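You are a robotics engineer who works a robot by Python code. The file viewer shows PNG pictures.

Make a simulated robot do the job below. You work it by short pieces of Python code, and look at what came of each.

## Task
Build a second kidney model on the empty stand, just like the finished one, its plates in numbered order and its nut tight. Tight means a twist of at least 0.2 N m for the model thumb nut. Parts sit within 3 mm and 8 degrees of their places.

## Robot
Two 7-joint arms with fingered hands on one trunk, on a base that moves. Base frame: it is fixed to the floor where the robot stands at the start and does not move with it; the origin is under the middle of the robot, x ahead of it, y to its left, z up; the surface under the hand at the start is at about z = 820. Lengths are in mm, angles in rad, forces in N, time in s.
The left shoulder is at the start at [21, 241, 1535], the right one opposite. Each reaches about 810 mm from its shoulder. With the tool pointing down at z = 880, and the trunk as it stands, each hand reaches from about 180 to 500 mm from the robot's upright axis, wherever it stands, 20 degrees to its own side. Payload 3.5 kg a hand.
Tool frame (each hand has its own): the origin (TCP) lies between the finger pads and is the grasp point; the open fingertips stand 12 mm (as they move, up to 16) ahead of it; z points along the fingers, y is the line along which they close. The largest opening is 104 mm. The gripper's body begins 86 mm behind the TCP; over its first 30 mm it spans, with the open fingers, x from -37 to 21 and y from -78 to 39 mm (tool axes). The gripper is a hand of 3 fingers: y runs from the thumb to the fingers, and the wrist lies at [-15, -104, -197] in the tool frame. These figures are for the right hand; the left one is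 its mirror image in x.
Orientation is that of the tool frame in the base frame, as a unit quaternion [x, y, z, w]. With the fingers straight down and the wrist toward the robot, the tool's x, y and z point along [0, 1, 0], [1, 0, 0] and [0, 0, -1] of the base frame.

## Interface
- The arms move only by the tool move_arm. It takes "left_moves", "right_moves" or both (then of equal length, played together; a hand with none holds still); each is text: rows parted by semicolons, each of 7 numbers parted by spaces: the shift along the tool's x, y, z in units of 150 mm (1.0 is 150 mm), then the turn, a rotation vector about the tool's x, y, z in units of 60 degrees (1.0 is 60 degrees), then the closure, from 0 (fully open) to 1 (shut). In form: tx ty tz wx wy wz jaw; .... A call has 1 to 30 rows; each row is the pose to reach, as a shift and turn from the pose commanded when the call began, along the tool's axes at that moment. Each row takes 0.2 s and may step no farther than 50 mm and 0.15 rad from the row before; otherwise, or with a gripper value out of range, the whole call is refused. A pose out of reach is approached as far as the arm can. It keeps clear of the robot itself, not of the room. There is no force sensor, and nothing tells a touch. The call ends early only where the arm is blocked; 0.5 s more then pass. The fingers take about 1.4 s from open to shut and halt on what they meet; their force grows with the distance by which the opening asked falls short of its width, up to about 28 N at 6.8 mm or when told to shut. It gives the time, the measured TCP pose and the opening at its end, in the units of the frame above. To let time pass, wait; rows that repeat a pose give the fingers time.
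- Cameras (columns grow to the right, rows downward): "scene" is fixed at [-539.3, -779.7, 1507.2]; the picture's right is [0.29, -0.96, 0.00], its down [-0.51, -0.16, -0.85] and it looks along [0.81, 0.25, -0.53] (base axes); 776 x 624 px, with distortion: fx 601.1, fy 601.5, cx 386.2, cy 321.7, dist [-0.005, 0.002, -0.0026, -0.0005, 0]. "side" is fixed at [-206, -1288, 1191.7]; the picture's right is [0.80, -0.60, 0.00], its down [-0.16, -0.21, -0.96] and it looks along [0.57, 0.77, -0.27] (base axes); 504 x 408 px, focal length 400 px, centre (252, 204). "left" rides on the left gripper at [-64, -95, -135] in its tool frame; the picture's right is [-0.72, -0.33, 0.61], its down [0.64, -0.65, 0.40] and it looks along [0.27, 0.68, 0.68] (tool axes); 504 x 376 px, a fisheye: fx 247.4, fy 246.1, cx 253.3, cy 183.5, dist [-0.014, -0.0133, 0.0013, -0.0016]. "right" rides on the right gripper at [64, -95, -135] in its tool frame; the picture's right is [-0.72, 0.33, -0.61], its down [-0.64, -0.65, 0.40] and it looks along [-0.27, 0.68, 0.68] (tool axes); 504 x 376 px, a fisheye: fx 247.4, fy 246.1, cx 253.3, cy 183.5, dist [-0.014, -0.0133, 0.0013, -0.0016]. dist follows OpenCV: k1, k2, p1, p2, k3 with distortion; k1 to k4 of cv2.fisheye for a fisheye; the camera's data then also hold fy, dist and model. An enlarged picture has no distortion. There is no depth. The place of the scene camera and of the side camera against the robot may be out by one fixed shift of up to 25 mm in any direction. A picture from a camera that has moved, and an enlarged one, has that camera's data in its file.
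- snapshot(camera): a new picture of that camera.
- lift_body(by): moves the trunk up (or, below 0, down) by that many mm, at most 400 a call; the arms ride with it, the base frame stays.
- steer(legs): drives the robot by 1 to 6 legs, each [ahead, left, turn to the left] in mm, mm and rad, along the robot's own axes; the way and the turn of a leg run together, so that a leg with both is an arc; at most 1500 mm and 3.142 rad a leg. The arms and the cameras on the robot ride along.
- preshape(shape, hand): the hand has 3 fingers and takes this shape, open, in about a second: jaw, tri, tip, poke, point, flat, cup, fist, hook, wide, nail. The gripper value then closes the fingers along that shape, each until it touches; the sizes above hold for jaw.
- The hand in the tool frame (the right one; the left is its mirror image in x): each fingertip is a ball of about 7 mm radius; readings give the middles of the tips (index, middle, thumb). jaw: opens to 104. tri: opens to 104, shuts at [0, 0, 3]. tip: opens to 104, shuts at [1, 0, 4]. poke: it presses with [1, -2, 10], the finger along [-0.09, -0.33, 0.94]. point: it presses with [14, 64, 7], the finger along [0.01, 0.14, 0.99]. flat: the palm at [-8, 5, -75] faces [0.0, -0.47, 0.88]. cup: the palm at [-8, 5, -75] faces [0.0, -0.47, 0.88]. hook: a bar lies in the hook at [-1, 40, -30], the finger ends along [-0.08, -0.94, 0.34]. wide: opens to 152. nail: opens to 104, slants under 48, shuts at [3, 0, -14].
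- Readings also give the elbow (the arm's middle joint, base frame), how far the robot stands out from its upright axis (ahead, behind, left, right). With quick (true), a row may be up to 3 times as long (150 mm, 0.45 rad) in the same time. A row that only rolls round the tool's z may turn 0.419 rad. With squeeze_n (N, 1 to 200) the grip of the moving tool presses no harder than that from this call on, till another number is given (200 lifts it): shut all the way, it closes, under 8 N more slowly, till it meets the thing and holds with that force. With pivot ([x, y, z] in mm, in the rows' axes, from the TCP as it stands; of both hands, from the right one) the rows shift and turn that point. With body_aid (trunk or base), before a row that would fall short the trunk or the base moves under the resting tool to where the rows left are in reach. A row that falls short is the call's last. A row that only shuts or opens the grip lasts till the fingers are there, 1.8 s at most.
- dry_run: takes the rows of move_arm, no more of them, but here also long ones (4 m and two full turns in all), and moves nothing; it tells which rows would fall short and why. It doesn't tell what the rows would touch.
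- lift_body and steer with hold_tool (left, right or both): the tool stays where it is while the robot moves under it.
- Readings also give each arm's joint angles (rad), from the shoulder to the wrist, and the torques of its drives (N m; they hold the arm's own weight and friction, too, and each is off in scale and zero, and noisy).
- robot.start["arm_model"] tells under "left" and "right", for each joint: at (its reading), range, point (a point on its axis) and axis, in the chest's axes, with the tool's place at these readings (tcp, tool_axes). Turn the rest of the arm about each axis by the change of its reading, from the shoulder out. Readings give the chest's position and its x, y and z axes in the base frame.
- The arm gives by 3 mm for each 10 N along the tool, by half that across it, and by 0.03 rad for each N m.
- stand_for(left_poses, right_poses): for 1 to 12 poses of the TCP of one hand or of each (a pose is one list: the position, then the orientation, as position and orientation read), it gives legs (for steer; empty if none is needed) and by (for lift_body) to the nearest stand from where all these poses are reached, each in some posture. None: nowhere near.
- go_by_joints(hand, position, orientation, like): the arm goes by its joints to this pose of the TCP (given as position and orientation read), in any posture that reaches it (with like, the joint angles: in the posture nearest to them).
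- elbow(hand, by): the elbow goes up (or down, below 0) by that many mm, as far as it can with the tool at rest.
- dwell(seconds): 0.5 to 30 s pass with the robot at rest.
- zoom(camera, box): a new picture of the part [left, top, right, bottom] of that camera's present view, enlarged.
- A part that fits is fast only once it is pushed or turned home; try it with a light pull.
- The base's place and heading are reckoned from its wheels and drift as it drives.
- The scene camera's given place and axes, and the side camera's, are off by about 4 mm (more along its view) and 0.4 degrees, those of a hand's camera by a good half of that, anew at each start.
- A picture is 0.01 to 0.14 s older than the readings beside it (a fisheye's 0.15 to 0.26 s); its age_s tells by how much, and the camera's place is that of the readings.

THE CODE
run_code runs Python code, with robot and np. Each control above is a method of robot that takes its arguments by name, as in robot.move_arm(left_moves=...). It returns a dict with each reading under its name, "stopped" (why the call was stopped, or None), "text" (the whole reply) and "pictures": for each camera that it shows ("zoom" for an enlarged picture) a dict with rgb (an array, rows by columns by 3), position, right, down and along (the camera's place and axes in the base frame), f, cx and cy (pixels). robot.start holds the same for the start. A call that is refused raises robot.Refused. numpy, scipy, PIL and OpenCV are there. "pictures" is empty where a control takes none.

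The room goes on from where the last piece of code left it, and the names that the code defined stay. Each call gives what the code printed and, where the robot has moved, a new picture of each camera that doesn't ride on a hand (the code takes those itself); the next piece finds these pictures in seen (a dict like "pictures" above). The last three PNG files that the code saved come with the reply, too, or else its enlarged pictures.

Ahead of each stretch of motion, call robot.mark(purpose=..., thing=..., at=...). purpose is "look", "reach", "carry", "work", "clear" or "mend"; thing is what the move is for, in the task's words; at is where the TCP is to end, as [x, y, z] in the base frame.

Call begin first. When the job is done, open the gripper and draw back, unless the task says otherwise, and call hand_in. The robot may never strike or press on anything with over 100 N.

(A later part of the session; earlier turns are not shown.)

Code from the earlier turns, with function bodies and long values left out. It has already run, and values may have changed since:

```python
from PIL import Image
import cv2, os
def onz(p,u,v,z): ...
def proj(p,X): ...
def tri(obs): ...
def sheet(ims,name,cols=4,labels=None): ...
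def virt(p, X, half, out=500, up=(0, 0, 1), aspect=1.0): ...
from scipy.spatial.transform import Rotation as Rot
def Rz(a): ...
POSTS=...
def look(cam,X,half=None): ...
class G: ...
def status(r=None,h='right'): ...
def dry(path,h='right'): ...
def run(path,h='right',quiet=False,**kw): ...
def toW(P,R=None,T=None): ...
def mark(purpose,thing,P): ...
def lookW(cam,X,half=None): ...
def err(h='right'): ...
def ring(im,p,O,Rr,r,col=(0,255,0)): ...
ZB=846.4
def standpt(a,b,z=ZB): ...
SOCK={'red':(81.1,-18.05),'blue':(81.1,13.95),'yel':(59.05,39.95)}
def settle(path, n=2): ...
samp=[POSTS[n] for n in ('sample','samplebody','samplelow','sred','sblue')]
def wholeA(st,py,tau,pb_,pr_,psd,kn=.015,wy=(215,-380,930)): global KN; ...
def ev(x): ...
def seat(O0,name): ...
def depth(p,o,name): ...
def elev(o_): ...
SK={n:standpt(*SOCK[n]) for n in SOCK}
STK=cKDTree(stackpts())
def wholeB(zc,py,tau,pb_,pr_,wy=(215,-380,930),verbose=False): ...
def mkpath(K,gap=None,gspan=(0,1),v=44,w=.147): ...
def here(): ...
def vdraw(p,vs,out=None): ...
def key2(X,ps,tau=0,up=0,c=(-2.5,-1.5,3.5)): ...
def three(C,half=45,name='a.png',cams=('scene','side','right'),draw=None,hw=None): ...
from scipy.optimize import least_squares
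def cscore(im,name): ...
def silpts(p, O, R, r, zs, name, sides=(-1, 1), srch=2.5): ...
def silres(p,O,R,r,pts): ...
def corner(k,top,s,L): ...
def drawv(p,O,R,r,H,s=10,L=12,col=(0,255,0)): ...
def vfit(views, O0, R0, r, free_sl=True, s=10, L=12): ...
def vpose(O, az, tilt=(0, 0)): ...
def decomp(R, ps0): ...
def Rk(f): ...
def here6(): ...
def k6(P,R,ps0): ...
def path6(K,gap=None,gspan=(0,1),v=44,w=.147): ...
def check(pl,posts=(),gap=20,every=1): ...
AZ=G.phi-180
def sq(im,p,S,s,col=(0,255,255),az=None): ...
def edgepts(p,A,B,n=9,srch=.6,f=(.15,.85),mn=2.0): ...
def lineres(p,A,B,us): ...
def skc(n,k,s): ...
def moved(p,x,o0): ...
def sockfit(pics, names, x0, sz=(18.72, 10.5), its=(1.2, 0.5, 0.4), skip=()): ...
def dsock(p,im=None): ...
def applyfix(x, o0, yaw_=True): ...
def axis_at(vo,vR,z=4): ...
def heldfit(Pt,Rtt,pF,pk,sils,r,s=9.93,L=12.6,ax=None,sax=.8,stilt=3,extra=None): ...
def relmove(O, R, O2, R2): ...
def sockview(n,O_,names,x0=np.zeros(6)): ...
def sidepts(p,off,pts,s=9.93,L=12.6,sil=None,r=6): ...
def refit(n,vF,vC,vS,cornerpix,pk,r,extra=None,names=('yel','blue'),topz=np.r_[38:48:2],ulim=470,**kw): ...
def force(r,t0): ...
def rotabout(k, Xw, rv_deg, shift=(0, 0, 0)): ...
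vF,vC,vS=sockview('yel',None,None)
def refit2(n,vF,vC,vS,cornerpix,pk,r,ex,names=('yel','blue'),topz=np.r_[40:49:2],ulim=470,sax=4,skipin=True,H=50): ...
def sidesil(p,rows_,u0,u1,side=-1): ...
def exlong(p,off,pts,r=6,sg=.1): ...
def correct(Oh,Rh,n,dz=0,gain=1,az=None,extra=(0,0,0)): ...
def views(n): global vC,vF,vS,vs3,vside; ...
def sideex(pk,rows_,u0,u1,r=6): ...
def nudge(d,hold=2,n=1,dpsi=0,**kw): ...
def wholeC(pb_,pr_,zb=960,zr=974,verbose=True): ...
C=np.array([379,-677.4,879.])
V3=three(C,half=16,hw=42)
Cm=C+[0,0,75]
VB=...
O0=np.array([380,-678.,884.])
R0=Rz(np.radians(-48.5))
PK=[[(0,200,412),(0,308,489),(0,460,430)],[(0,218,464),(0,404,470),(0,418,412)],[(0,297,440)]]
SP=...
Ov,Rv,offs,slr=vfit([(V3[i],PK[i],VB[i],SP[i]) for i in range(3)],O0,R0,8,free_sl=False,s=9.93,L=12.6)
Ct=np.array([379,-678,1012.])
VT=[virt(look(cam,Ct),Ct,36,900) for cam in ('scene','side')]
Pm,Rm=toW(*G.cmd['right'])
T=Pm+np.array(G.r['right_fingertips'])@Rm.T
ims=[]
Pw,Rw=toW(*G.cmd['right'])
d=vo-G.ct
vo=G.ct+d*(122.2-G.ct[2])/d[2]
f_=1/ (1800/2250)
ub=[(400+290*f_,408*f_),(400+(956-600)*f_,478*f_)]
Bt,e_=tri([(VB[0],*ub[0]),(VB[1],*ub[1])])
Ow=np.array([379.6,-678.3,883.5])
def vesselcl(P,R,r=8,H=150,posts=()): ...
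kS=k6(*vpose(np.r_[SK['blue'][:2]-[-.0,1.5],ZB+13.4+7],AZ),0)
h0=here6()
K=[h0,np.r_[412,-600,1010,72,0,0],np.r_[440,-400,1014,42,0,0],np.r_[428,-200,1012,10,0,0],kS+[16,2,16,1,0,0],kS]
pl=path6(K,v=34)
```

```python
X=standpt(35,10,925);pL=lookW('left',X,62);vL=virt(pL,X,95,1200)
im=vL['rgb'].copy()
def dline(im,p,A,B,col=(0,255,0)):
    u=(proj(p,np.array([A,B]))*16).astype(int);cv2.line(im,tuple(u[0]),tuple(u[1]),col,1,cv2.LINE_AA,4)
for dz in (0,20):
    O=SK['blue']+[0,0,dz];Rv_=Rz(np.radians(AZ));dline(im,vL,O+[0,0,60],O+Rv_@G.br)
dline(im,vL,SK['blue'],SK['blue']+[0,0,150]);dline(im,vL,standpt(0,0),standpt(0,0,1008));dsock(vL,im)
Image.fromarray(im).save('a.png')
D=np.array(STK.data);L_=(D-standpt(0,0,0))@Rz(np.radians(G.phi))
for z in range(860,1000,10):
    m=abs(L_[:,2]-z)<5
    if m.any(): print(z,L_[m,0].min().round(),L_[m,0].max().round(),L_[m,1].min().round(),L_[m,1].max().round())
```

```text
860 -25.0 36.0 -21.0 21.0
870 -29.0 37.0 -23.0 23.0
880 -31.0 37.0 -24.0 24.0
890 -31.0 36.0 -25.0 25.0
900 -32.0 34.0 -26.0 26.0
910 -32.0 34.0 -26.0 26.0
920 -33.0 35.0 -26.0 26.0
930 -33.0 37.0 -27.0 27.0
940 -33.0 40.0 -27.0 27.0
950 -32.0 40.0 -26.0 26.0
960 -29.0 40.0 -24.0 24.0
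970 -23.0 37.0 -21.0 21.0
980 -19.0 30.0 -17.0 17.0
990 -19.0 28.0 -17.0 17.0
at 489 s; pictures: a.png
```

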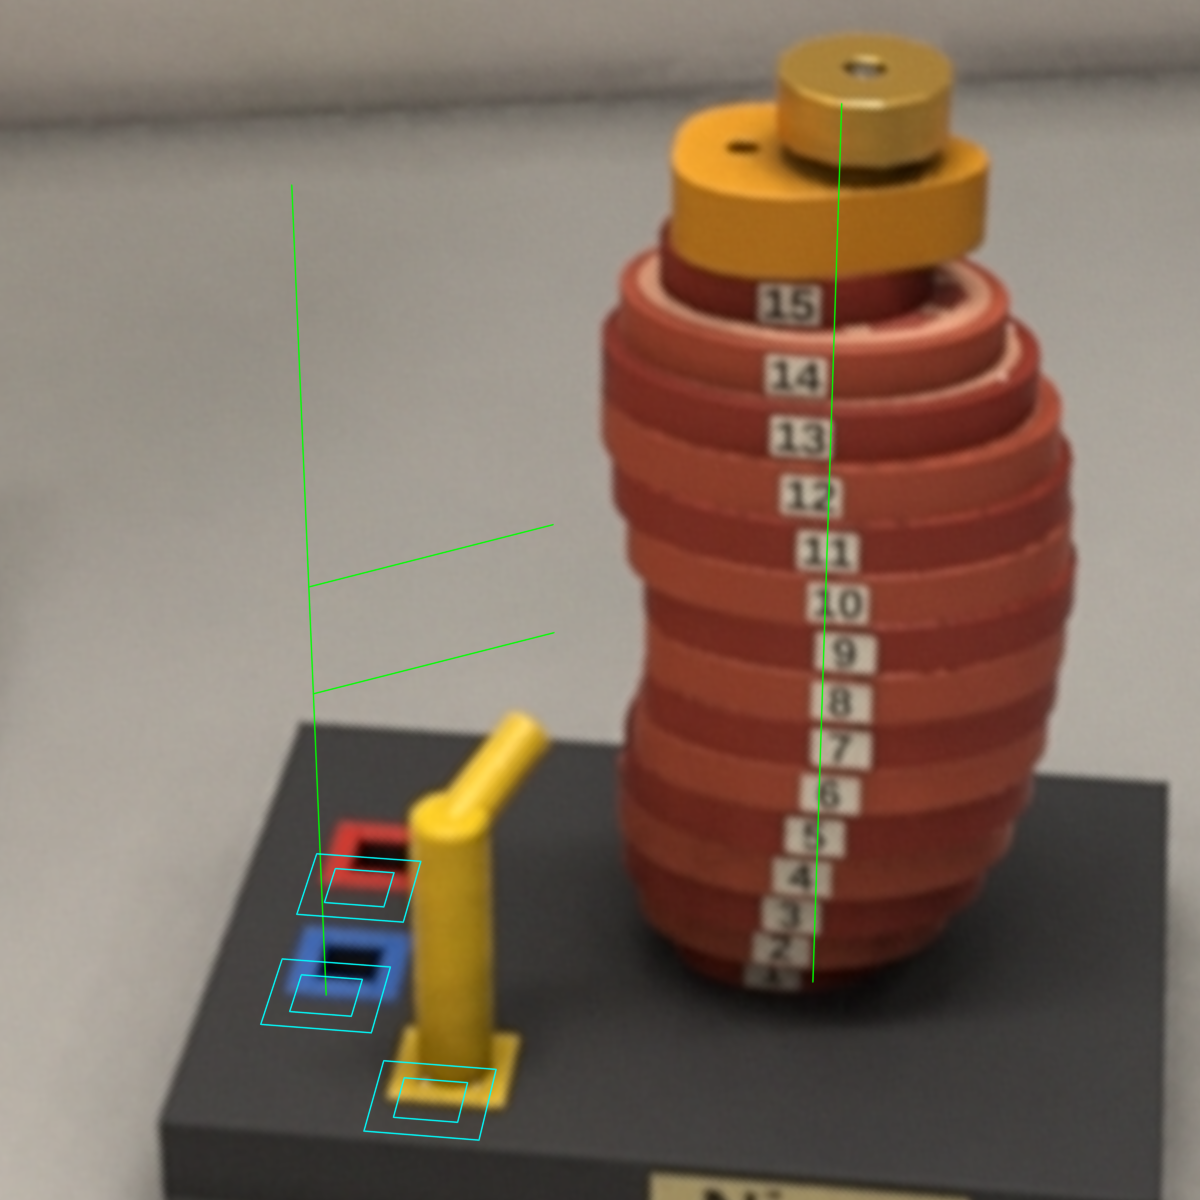

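```python
ea=np.r_[np.cos(np.radians(G.phi)),np.sin(np.radians(G.phi)),0];eb=np.r_[-ea[1],ea[0],0]
kS=k6(*vpose(np.r_[SK['blue'][:2],ZB+13.4+7]+6*ea,AZ),0)
K=[h0,np.r_[412,-600,1010,72,0,0],np.r_[440,-400,1012,42,0,0],np.r_[426,-195,1004,9,0,0],kS+[22,4,8,1,0,0],kS]
pl=path6(K,v=34);t=dry(pl);assert t.startswith('every');print([vesselcl(p[0],p[1],posts=[POSTS['yelS'],POSTS['yelSb']]) for p in pl[-5:]])
run(settle(pl,2),quiet=True);status();print(err());tq0=np.array(G.r['right_joint torques'])
def viewsT(n):
    global vF,vC,vS,vLf
    C=np.r_[SK[n][:2],ZB+7];vF=virt(lookW('right',C,42),C,20,1000);C2=C+[0,0,55];vC=virt(lookW('right',C2,90),C2,60,1000)
    C3=standpt(74,8 if n=='blue' else 0);vS=virt(lookW('right',C3,55),C3,45,1000);vLf=virt(lookW('left',C,42),C,30,1000)
    sheet([vF['rgb'],vLf['rgb']],'d.png',2);sheet([vC['rgb'],vS['rgb']],'e.png',2)
viewsT('blue')
```

```text
[(72, 74), (66, 58), (62, 39), (49, 25), (23, 6)]
t 493.9 stop None P [ 359.  -129.3  987.4] yaw -2.27 tilt [0.9, 0.23] gap 7.0 tips [[6.2, 10.5, 3.9], [-12.6, 10.1, 3.4], [0.0, -12.4, 2.9]] 
   q [0.731, -0.002, -0.777, 1.258, -0.143, -1.532, 1.187] elb [142.3, -395.0, 1150.3] chest [-163.1, -297.1, 1370.6] base [-175.2, -304.2, 0.454]
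(array([ 1.6, -1. ,  0.7]), array([ 0.3, -0.4, -0.5]))
at 494 s; pictures: scene, side, d.png, e.png
```

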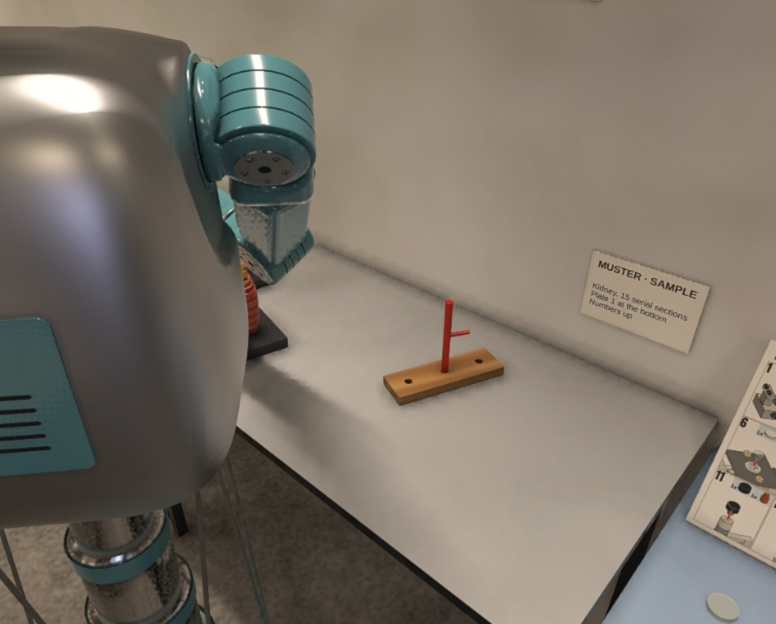

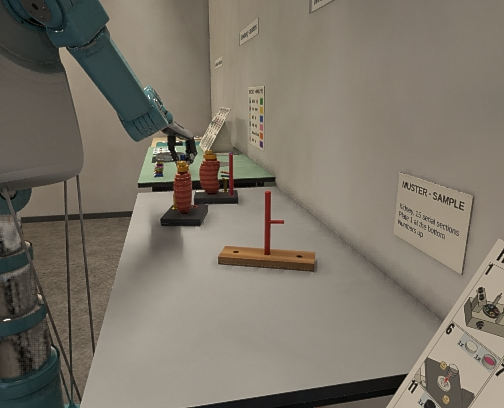

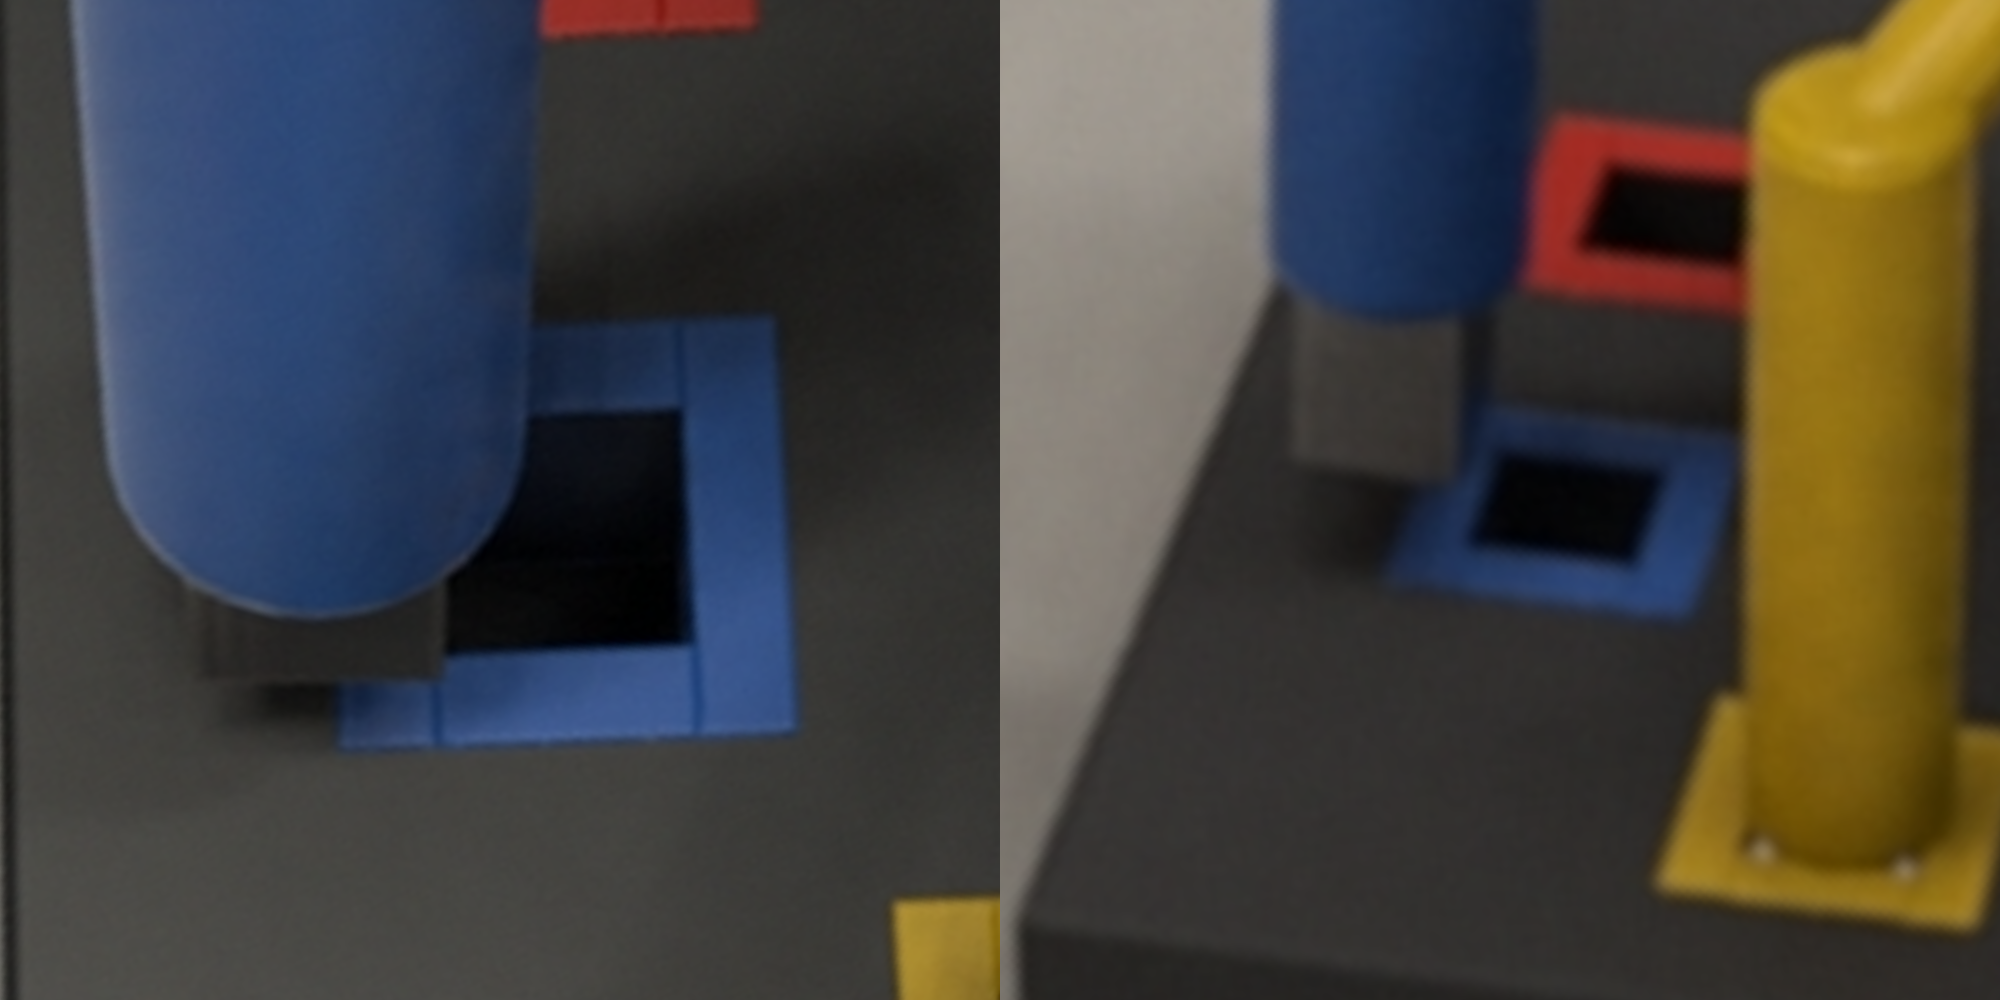

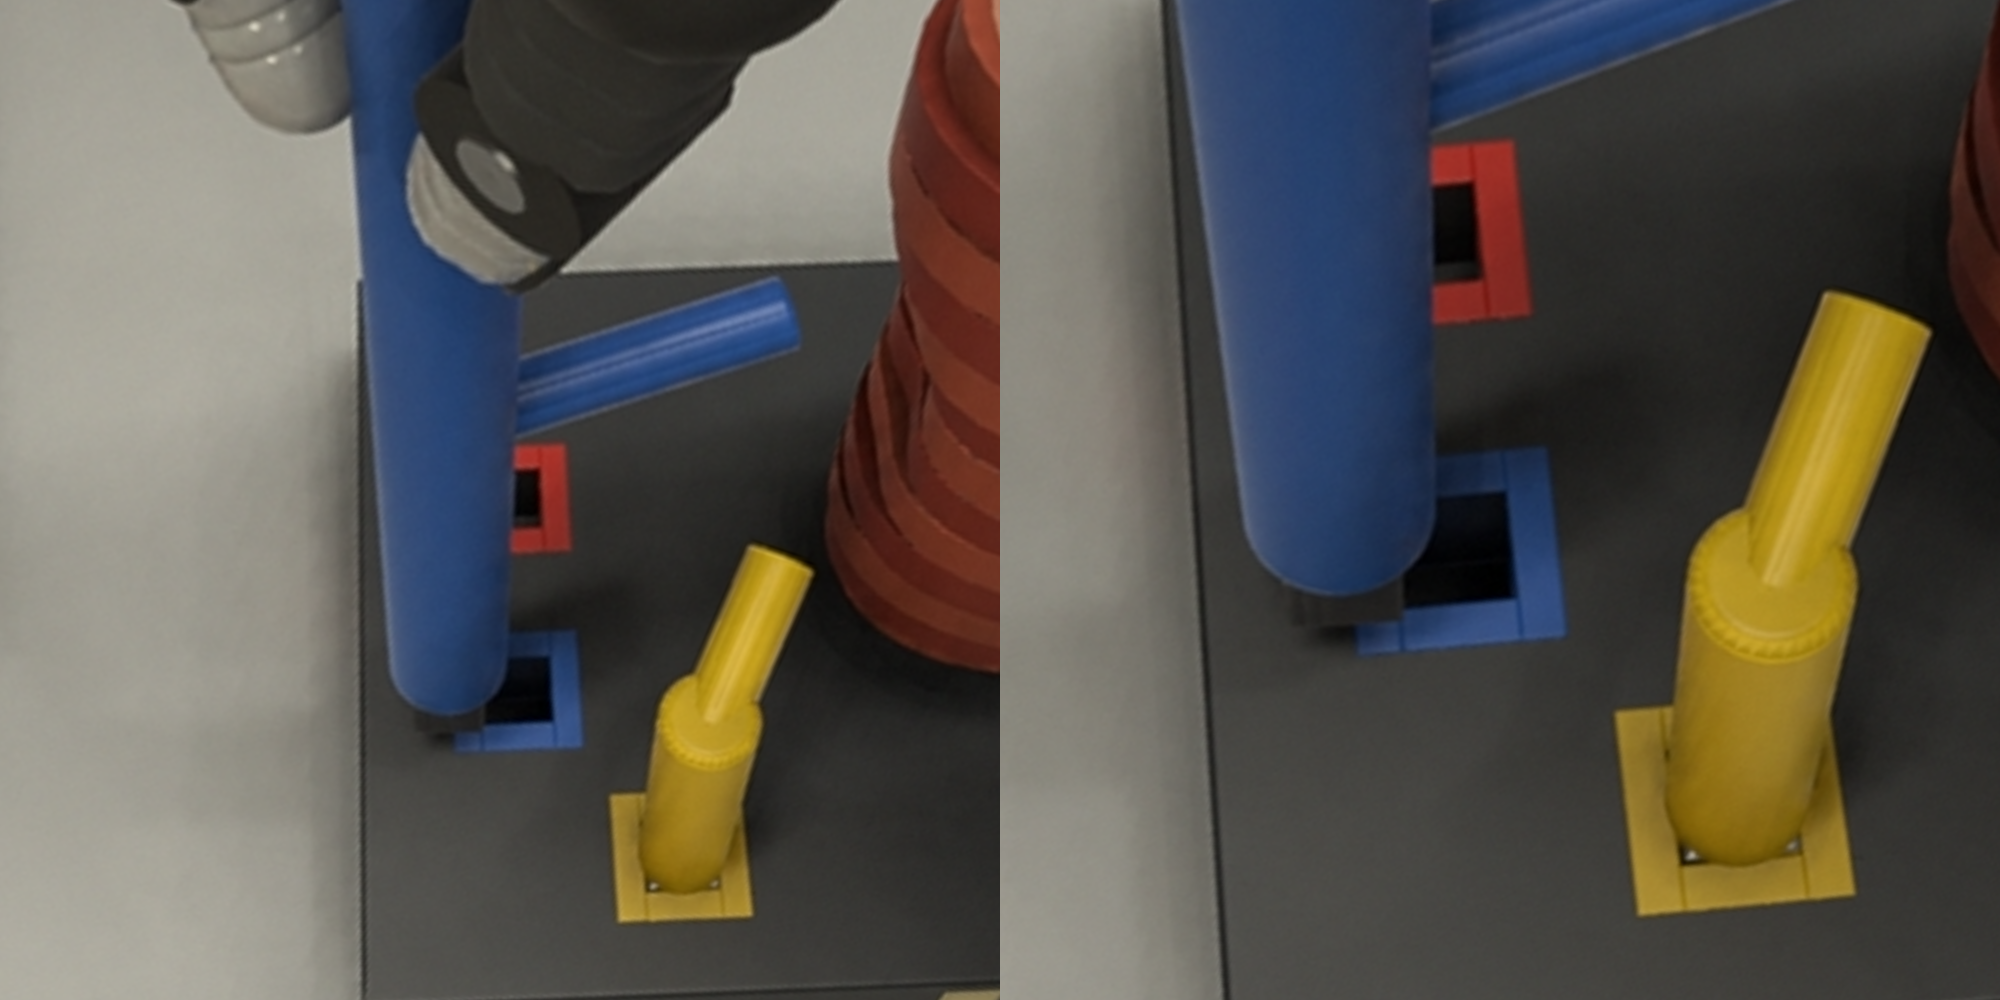

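```python
def leftoff(p,n,pix):
    S1=onz(p,*pix,ZB);k_=np.argmin([np.linalg.norm(skc(n,k,18.72)-S1) for k in range(4)]);off=np.array(pix)-proj(p,skc(n,k_,18.72))
    for sr in (1.2,.8):
        q=dict(p,cx=p['cx']+off[0],cy=p['cy']+off[1]);E=[]
        for m in SOCK:
            for s in (18.7,10.5):
                if m=='yel' and s<11: continue
                for k in range(4):
                    us=edgepts(q,skc(m,k,s),skc(m,k+1,s),7,sr,mn=1.5)
                    if len(us)>=3: E.append((m,s,k,us))
        f=lambda x:np.concatenate([lineres(dict(p,cx=p['cx']+x[0],cy=p['cy']+x[1]),skc(m,k,s),skc(m,k+1,s),us) for m,s,k,us in E])/.12
        r_=least_squares(f,off,loss='cauchy');off=r_.x
    print('left offset',off.round(1),'med %.2f'%np.median(abs(r_.fun)));return dict(p,cx=p['cx']+off[0],cy=p['cy']+off[1])
def tallfit(n,r,cornerpix,pk,lpk,lpix,btip,names=('yel','blue','red'),zsh=None,skip=()):
    o0=np.array(vF['position']);S1=onz(vF,*cornerpix,ZB);k_=np.argmin([np.linalg.norm(skc(n,k,18.72)-S1) for k in range(4)]);x0=np.r_[skc(n,k_,18.72)-S1,0,0,0]
    xs=sockfit([vF,vS],names,x0,its=(.9,.4,.4),skip=[('yel',1,k) for k in range(4)]+list(skip));vF2,vC2=[moved(p,xs,o0) for p in (vF,vC)];vL2=leftoff(vLf,n,lpix)
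    Pw,Rw=toW(*G.cmd['right']);U=Rot.from_rotvec(xs[3:6]).as_matrix();Rtt=U@Rw;Pt=o0+xs[:3]-Rtt@G.ct;G.dP=Pt-Pw;print('tool vs command',G.dP)
    zs=G.vo[2] if zsh is None else zsh
    def ex(O,R):
        o=sidepts(vL2,np.zeros(2),lpk)(O,R) if lpk else []
        o=o+[((Rtt.T@(O-Pt))[2]-zs)/1.0]
        if btip is not None: o=o+list((proj(vC2,O+R@G.br)-btip)/8.3/.5)
        return o
    for it in range(2):
        if it==0: sils=[]
        else: sils=[(vF2,silpts(vF2,Oh,Rh,r,np.r_[3:40:3],n,srch=1.5)),(vC2,[s_ for s_ in silpts(vC2,Oh,Rh,r,np.r_[40:112:6],n,srch=1.5) if s_[1][0]<proj(vC2,Oh+Rh[:,2]*80)[0]])]
        Oh,Rh=heldfit(Pt,Rtt,vF2,pk,sils,r,extra=ex,sax=.7,stilt=4,ax=G.ax0)
        if it==0: G.vo=Rtt.T@(Oh-Pt);G.vR=Rtt.T@Rh
    G.vo=Rtt.T@(Oh-Pt);G.vR=Rtt.T@Rh;d=Oh-Rh[:,2]*13.4-SK[n];print('tip - socket',d.round(2).tolist(),'in socket axes',(Rz(-np.radians(G.phi))@d).round(2).tolist(),'vo',G.vo)
    sheet([dsock(x,drawv(x,Oh,Rh,r,150,9.93,12.6)) for x in (vF2,vL2)],'e.png',2)
    return Oh,Rh,vF2,vC2,vL2
G.ax0=axis_at(G.vo,G.vR);ZSH=122.2
Oh,Rh,vF2,vC2,vL2=tallfit('blue',8,(800,732),[(0,204,680),(0,442,680)],[(0,292,459,(.25,.3)),(0,456,480,(.25,.3))],(693,616),None,zsh=ZSH)
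print('branch tip px',proj(vC2,Oh+Rh@G.br))
```

```text
cam [-1.68, 3.44, -1.54] [-0.1, -0.5, -0.17] size [-0.16, 0.05] sd [1.28, 1.12, 0.79] n 125 med 0.36
left offset [16.6 96.1] med 3.76
tool vs command [-0.7  2.9 -0.6]
O [362.78, -134.27, 876.46] tip [362.31, -133.77, 862.88] tilt [1.97, -2.1] az -132.5 dr 0.00 sd [0.21, 0.22, 0.52] [0.38, 0.37, 1.53] rms 3.60 axis [-2.1, 0.6, 4.0]
O [363.29, -133.79, 876.26] tip [362.93, -133.14, 862.68] tilt [1.53, -2.76] az -131.3 dr -0.11 sd [0.18, 0.14, 0.51] [0.28, 0.36, 0.92] rms 2.57 axis [-2.9, 0.3, 4.0]
tip - socket [-0.44, 12.86, 16.48] in socket axes [9.7, 8.46, 16.48] vo [  2.3  -4.7 112.1]
branch tip px [803.7 285. ]
at 494 s; pictures: e.png
```

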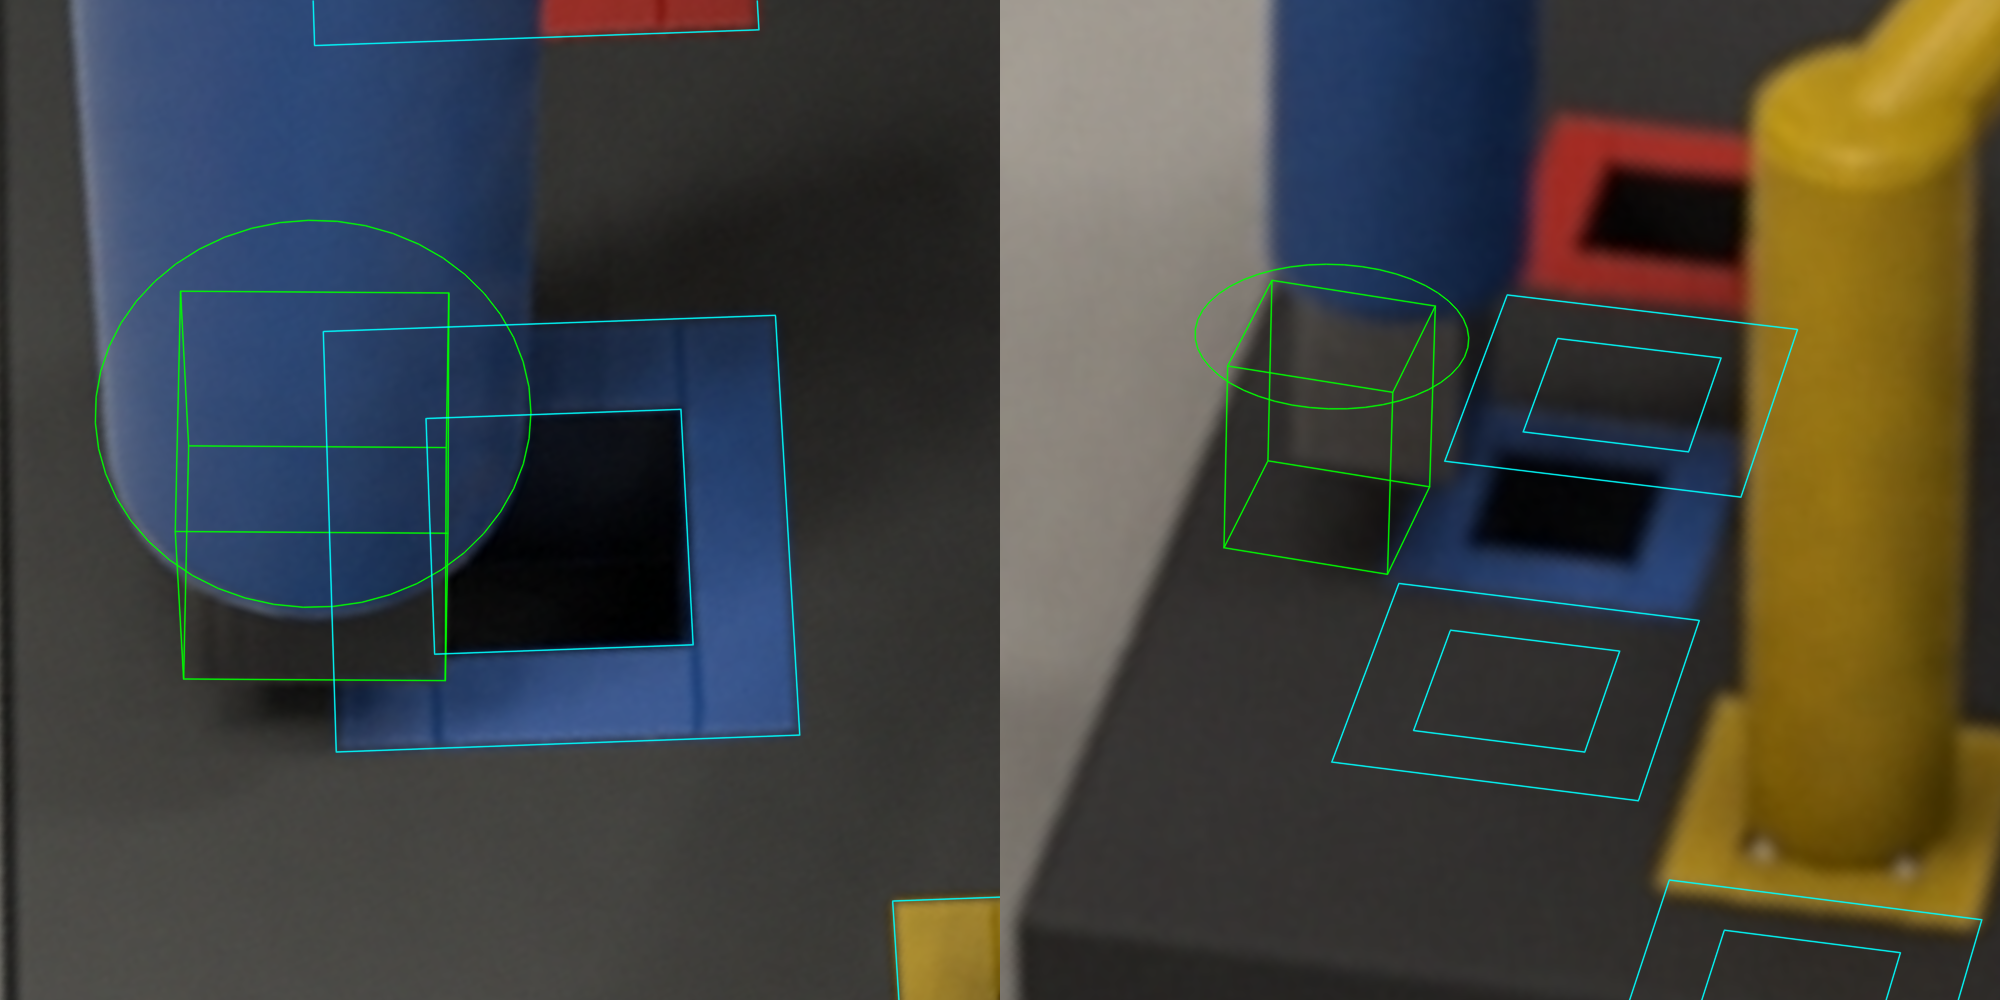

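```python
_lo=leftoff
def leftoff(p,n,pix):
    q=dict(p,cx=p['cx']+LOFF[0],cy=p['cy']+LOFF[1]);return _lo(q,n,pix)
LOFF=np.array([66,-86.])
G.vo=np.array([-2.3,-.3,122.2]);G.vR=Rm.T@Rv
Oh,Rh,vF2,vC2,vL2=tallfit('blue',8,(800,732),[(0,202,680),(0,442,680)],[(0,292,459,(.25,.3)),(0,456,480,(.25,.3))],(693,616),None,zsh=ZSH)
print('branch tip px',proj(vC2,Oh+Rh@G.br))
```

```text
cam [-1.68, 3.44, -1.54] [-0.1, -0.5, -0.17] size [-0.16, 0.05] sd [1.28, 1.12, 0.79] n 125 med 0.36
left offset [0.9 0.4] med 1.41
tool vs command [-0.7  2.9 -0.6]
O [365.91, -135.96, 867.04] tip [365.84, -135.67, 853.45] tilt [0.29, -1.19] az -130.9 dr 0.00 sd [0.21, 0.16, 0.42] [0.32, 0.33, 0.92] rms 0.94 axis [-2.3, 0.6, 4.0]
O [366.07, -135.84, 866.99] tip [366.06, -135.47, 853.4] tilt [0.05, -1.57] az -129.8 dr 0.06 sd [0.18, 0.14, 0.4] [0.26, 0.32, 1.03] rms 1.40 axis [-3.0, 0.3, 4.0]
tip - socket [2.69, 10.53, 7.2] in socket axes [9.87, 4.56, 7.2] vo [  0.4  -2.  121.4]
branch tip px [788.3 315.7]
at 494 s; pictures: e.png
```

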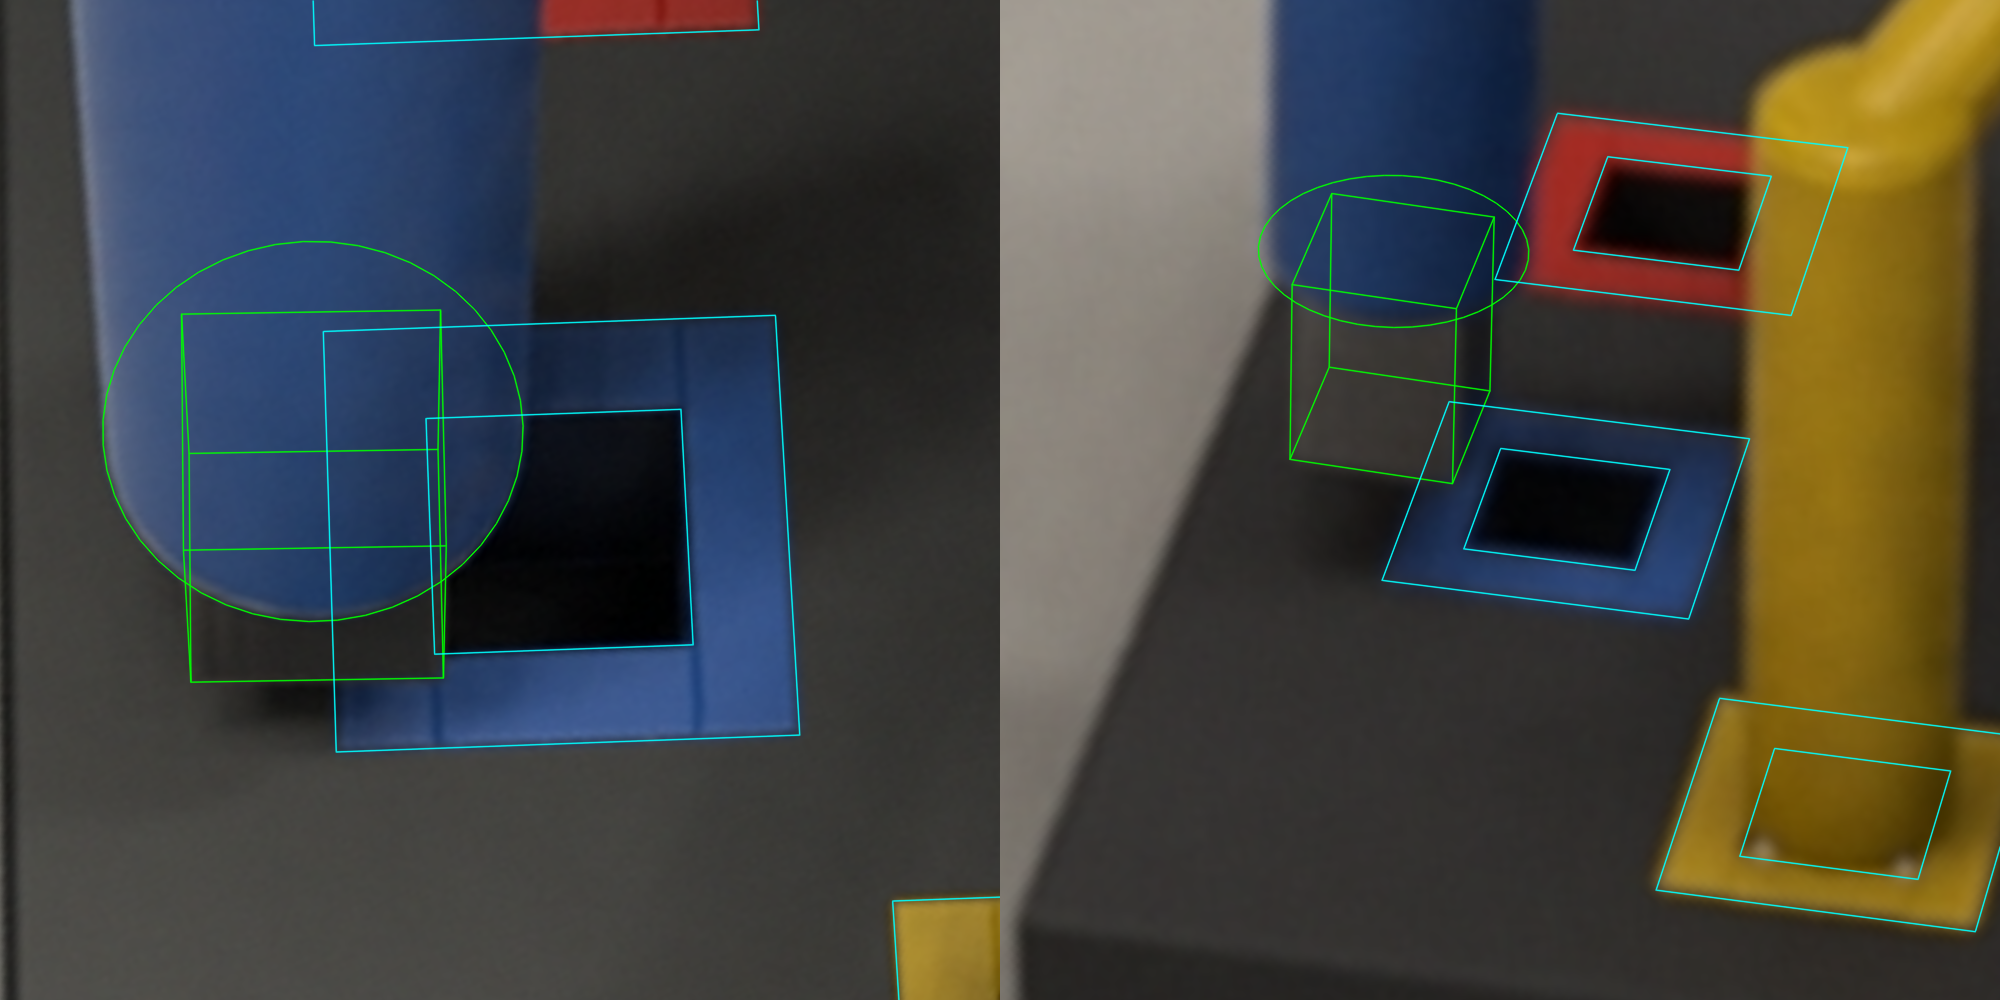

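```python
tip=Oh-Rh[:,2]*13.4
k2=rotabout(here6(),tip-G.dP,[-1.3,-.1,1.5],np.r_[(SK['blue']-tip)[:2],-4.5]);h0=here6();print(k2-h0)
km=h0+(k2-h0)*.7;km[2]=h0[2]+(k2-h0)[2]*.35;km2=h0+(k2-h0)*.97;km2[2]=h0[2]+(k2-h0)[2]*.7
run([(k[:3].copy(),Rk(k),1.0,k[3]) for k in ((h0+km)/2,km,km2,k2,k2,k2)],quiet=True);status();print(err(),force(G.r,tq0));viewsT('blue');import os;os.remove('e.png')
```

```text
[-2.8 -7.6 -4.5  1.5 -1.3 -0.2]
t 495.4 stop None P [ 356.  -137.2  983.5] yaw -0.80 tilt [0.8, -1.3] gap 7.0 tips [[6.2, 10.5, 3.9], [-12.6, 10.1, 3.4], [0.0, -12.4, 2.9]] 
   q [0.717, 0.017, -0.785, 1.286, -0.14, -1.541, 1.159] elb [140.4, -400.3, 1149.1] chest [-163.2, -297.1, 1370.6] base [-175.2, -304.3, 0.454]
(array([ 1.3, -1.3,  1.3]), array([ 0. , -0.2, -0.6])) [-0.7 -0.9  0.3]
at 495 s; pictures: scene, side, d.png
```

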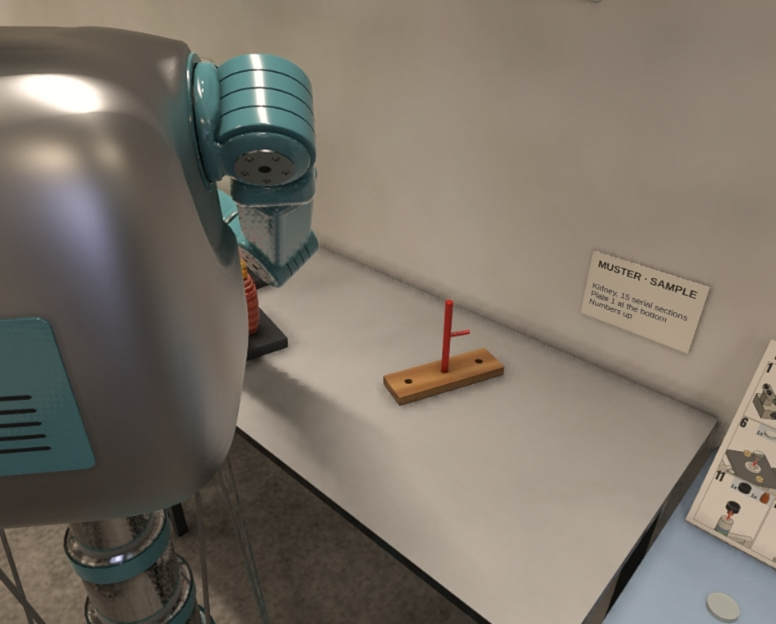

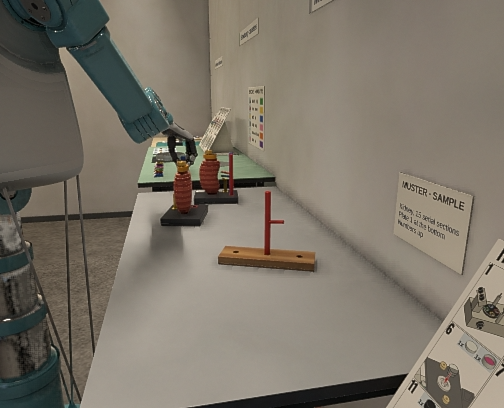

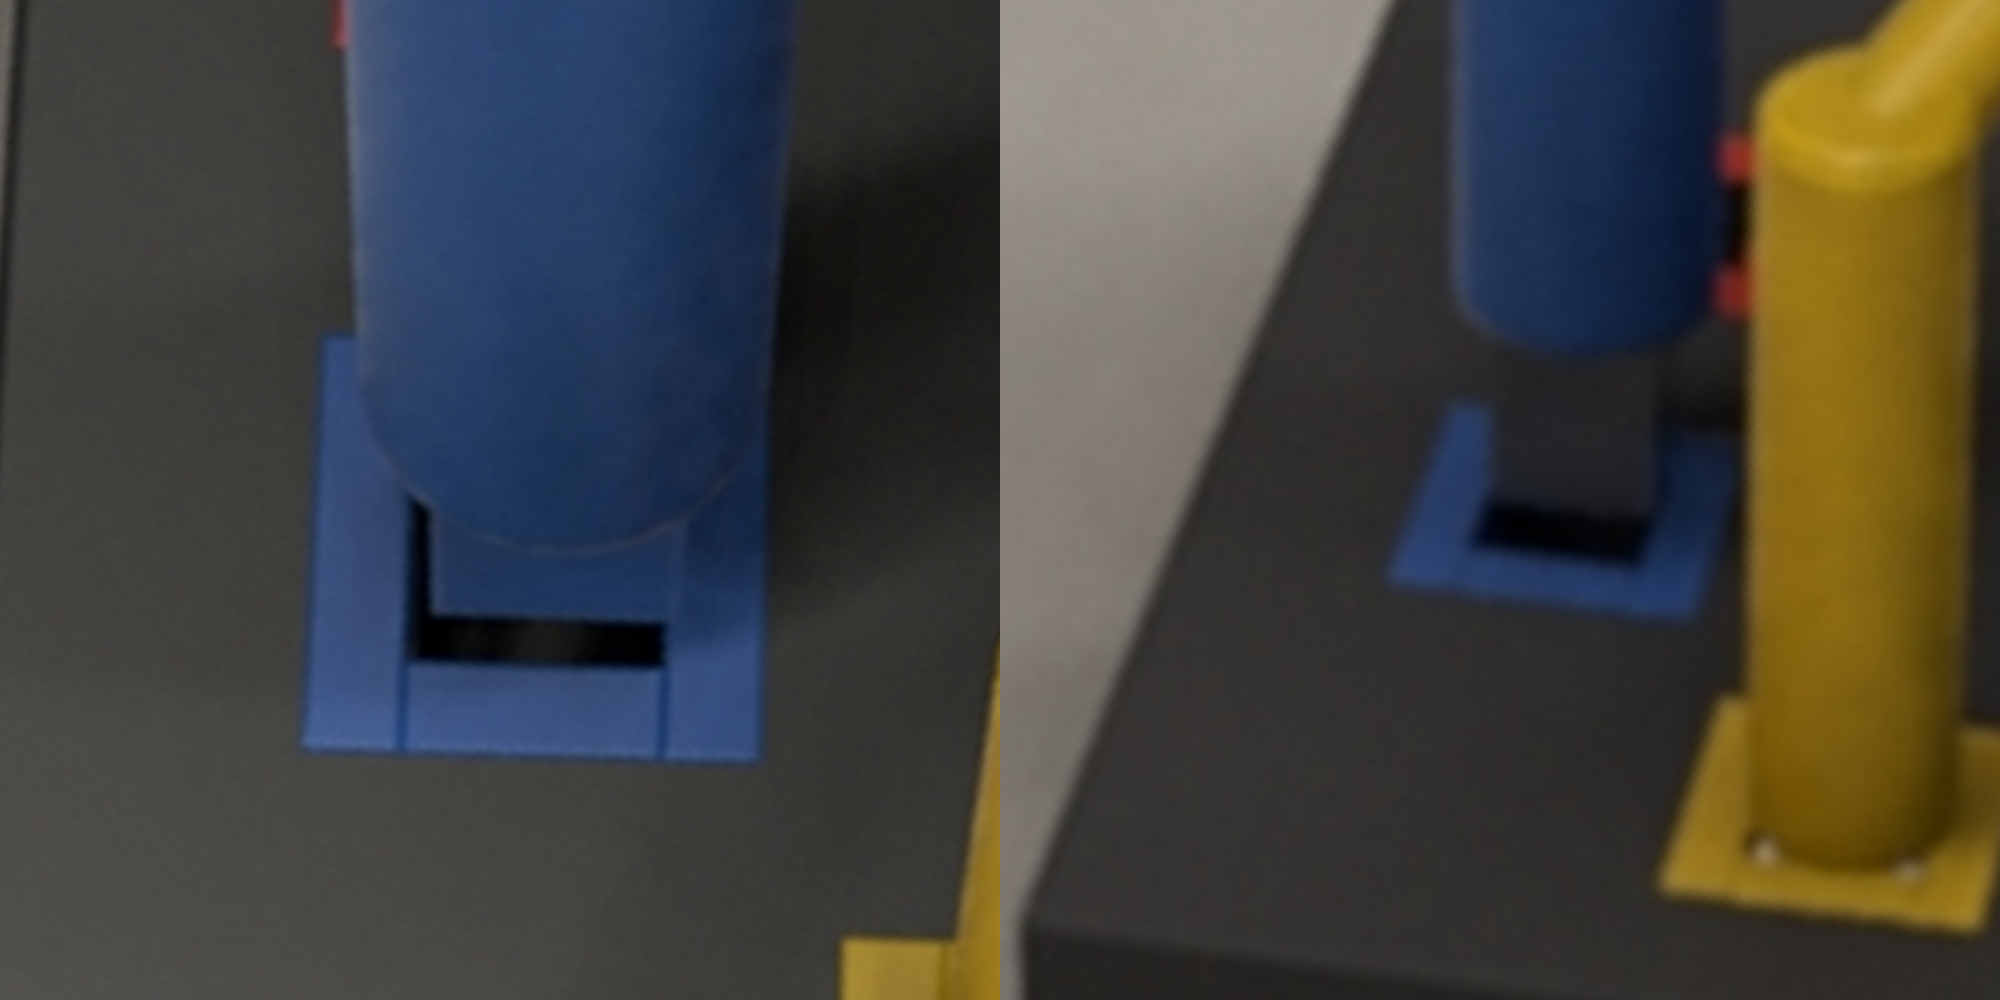

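```python
Oh,Rh,vF2,vC2,vL2=tallfit('blue',8,(762,763),[(0,433,614),(0,680,622)],[(0,490,503,(.3,.3)),(0,652,519,(.3,.3))],(695,618),None,zsh=121.8,names=('yel','blue'))
```

```text
cam [-4.29, -4.86, -0.91] [1.31, -0.94, 0.19] size [-0.37, 0.19] sd [2.98, 4.18, 1.93] n 89 med 0.36
left offset [3.7 0.7] med 0.82
tool vs command [-1.9 -1.5 -0.9]
O [363.06, -147.31, 862.11] tip [363.12, -146.97, 848.51] tilt [-0.26, -1.44] az -128.7 dr 0.00 sd [0.18, 0.14, 0.44] [0.32, 0.33, 0.92] rms 0.29 axis [-2.3, 0.6, 4.0]
O [363.04, -147.34, 862.16] tip [363.14, -146.87, 848.57] tilt [-0.45, -1.98] az -128.1 dr 0.08 sd [0.18, 0.13, 0.45] [0.26, 0.35, 0.8] rms 1.49 axis [-3.5, 0.3, 4.0]
tip - socket [-0.23, -0.87, 2.37] in socket axes [-0.82, -0.37, 2.37] vo [  0.6  -2.1 121.4]
at 495 s; pictures: e.png
```

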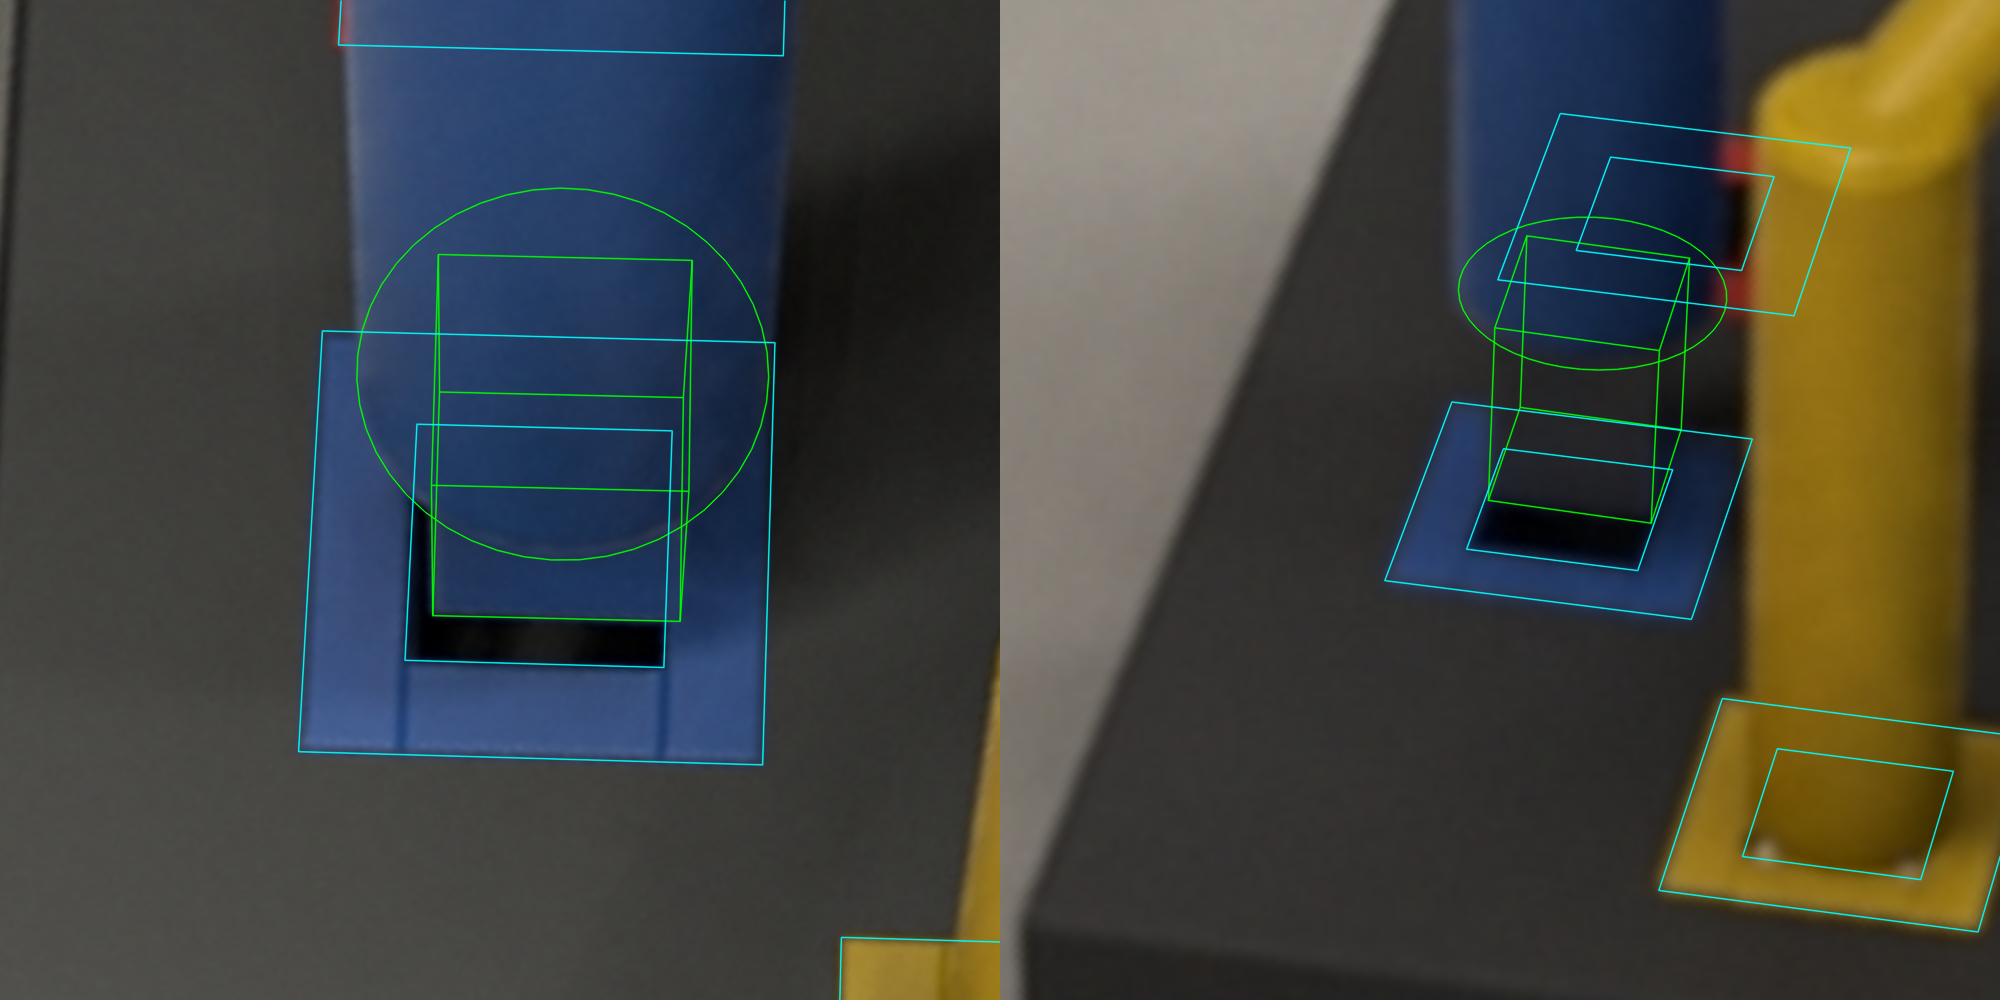

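```python
mark('work','blue vessel',here6()[:3]-[0,0,17]);nudge(.9*ea+.25*eb+[0,0,-1.5]);viewsT('blue');os.remove('e.png')
```

```text
t 496.4 stop None P [ 357.2 -136.   982. ] yaw -0.80 tilt [0.8, -1.3] gap 7.1 tips [[6.2, 10.5, 3.9], [-12.6, 10.1, 3.4], [0.0, -12.4, 2.9]] 
   q [0.717, 0.014, -0.787, 1.278, -0.141, -1.534, 1.162] elb [138.1, -402.3, 1143.7] chest [-163.2, -297.0, 1370.6] base [-175.2, -304.3, 0.454]
(array([ 2.2, -1. ,  1.3]), array([ 0. , -0.2, -0.6])) [-1.3 -1.8  1.4]
at 496 s; pictures: scene, side, d.png
```

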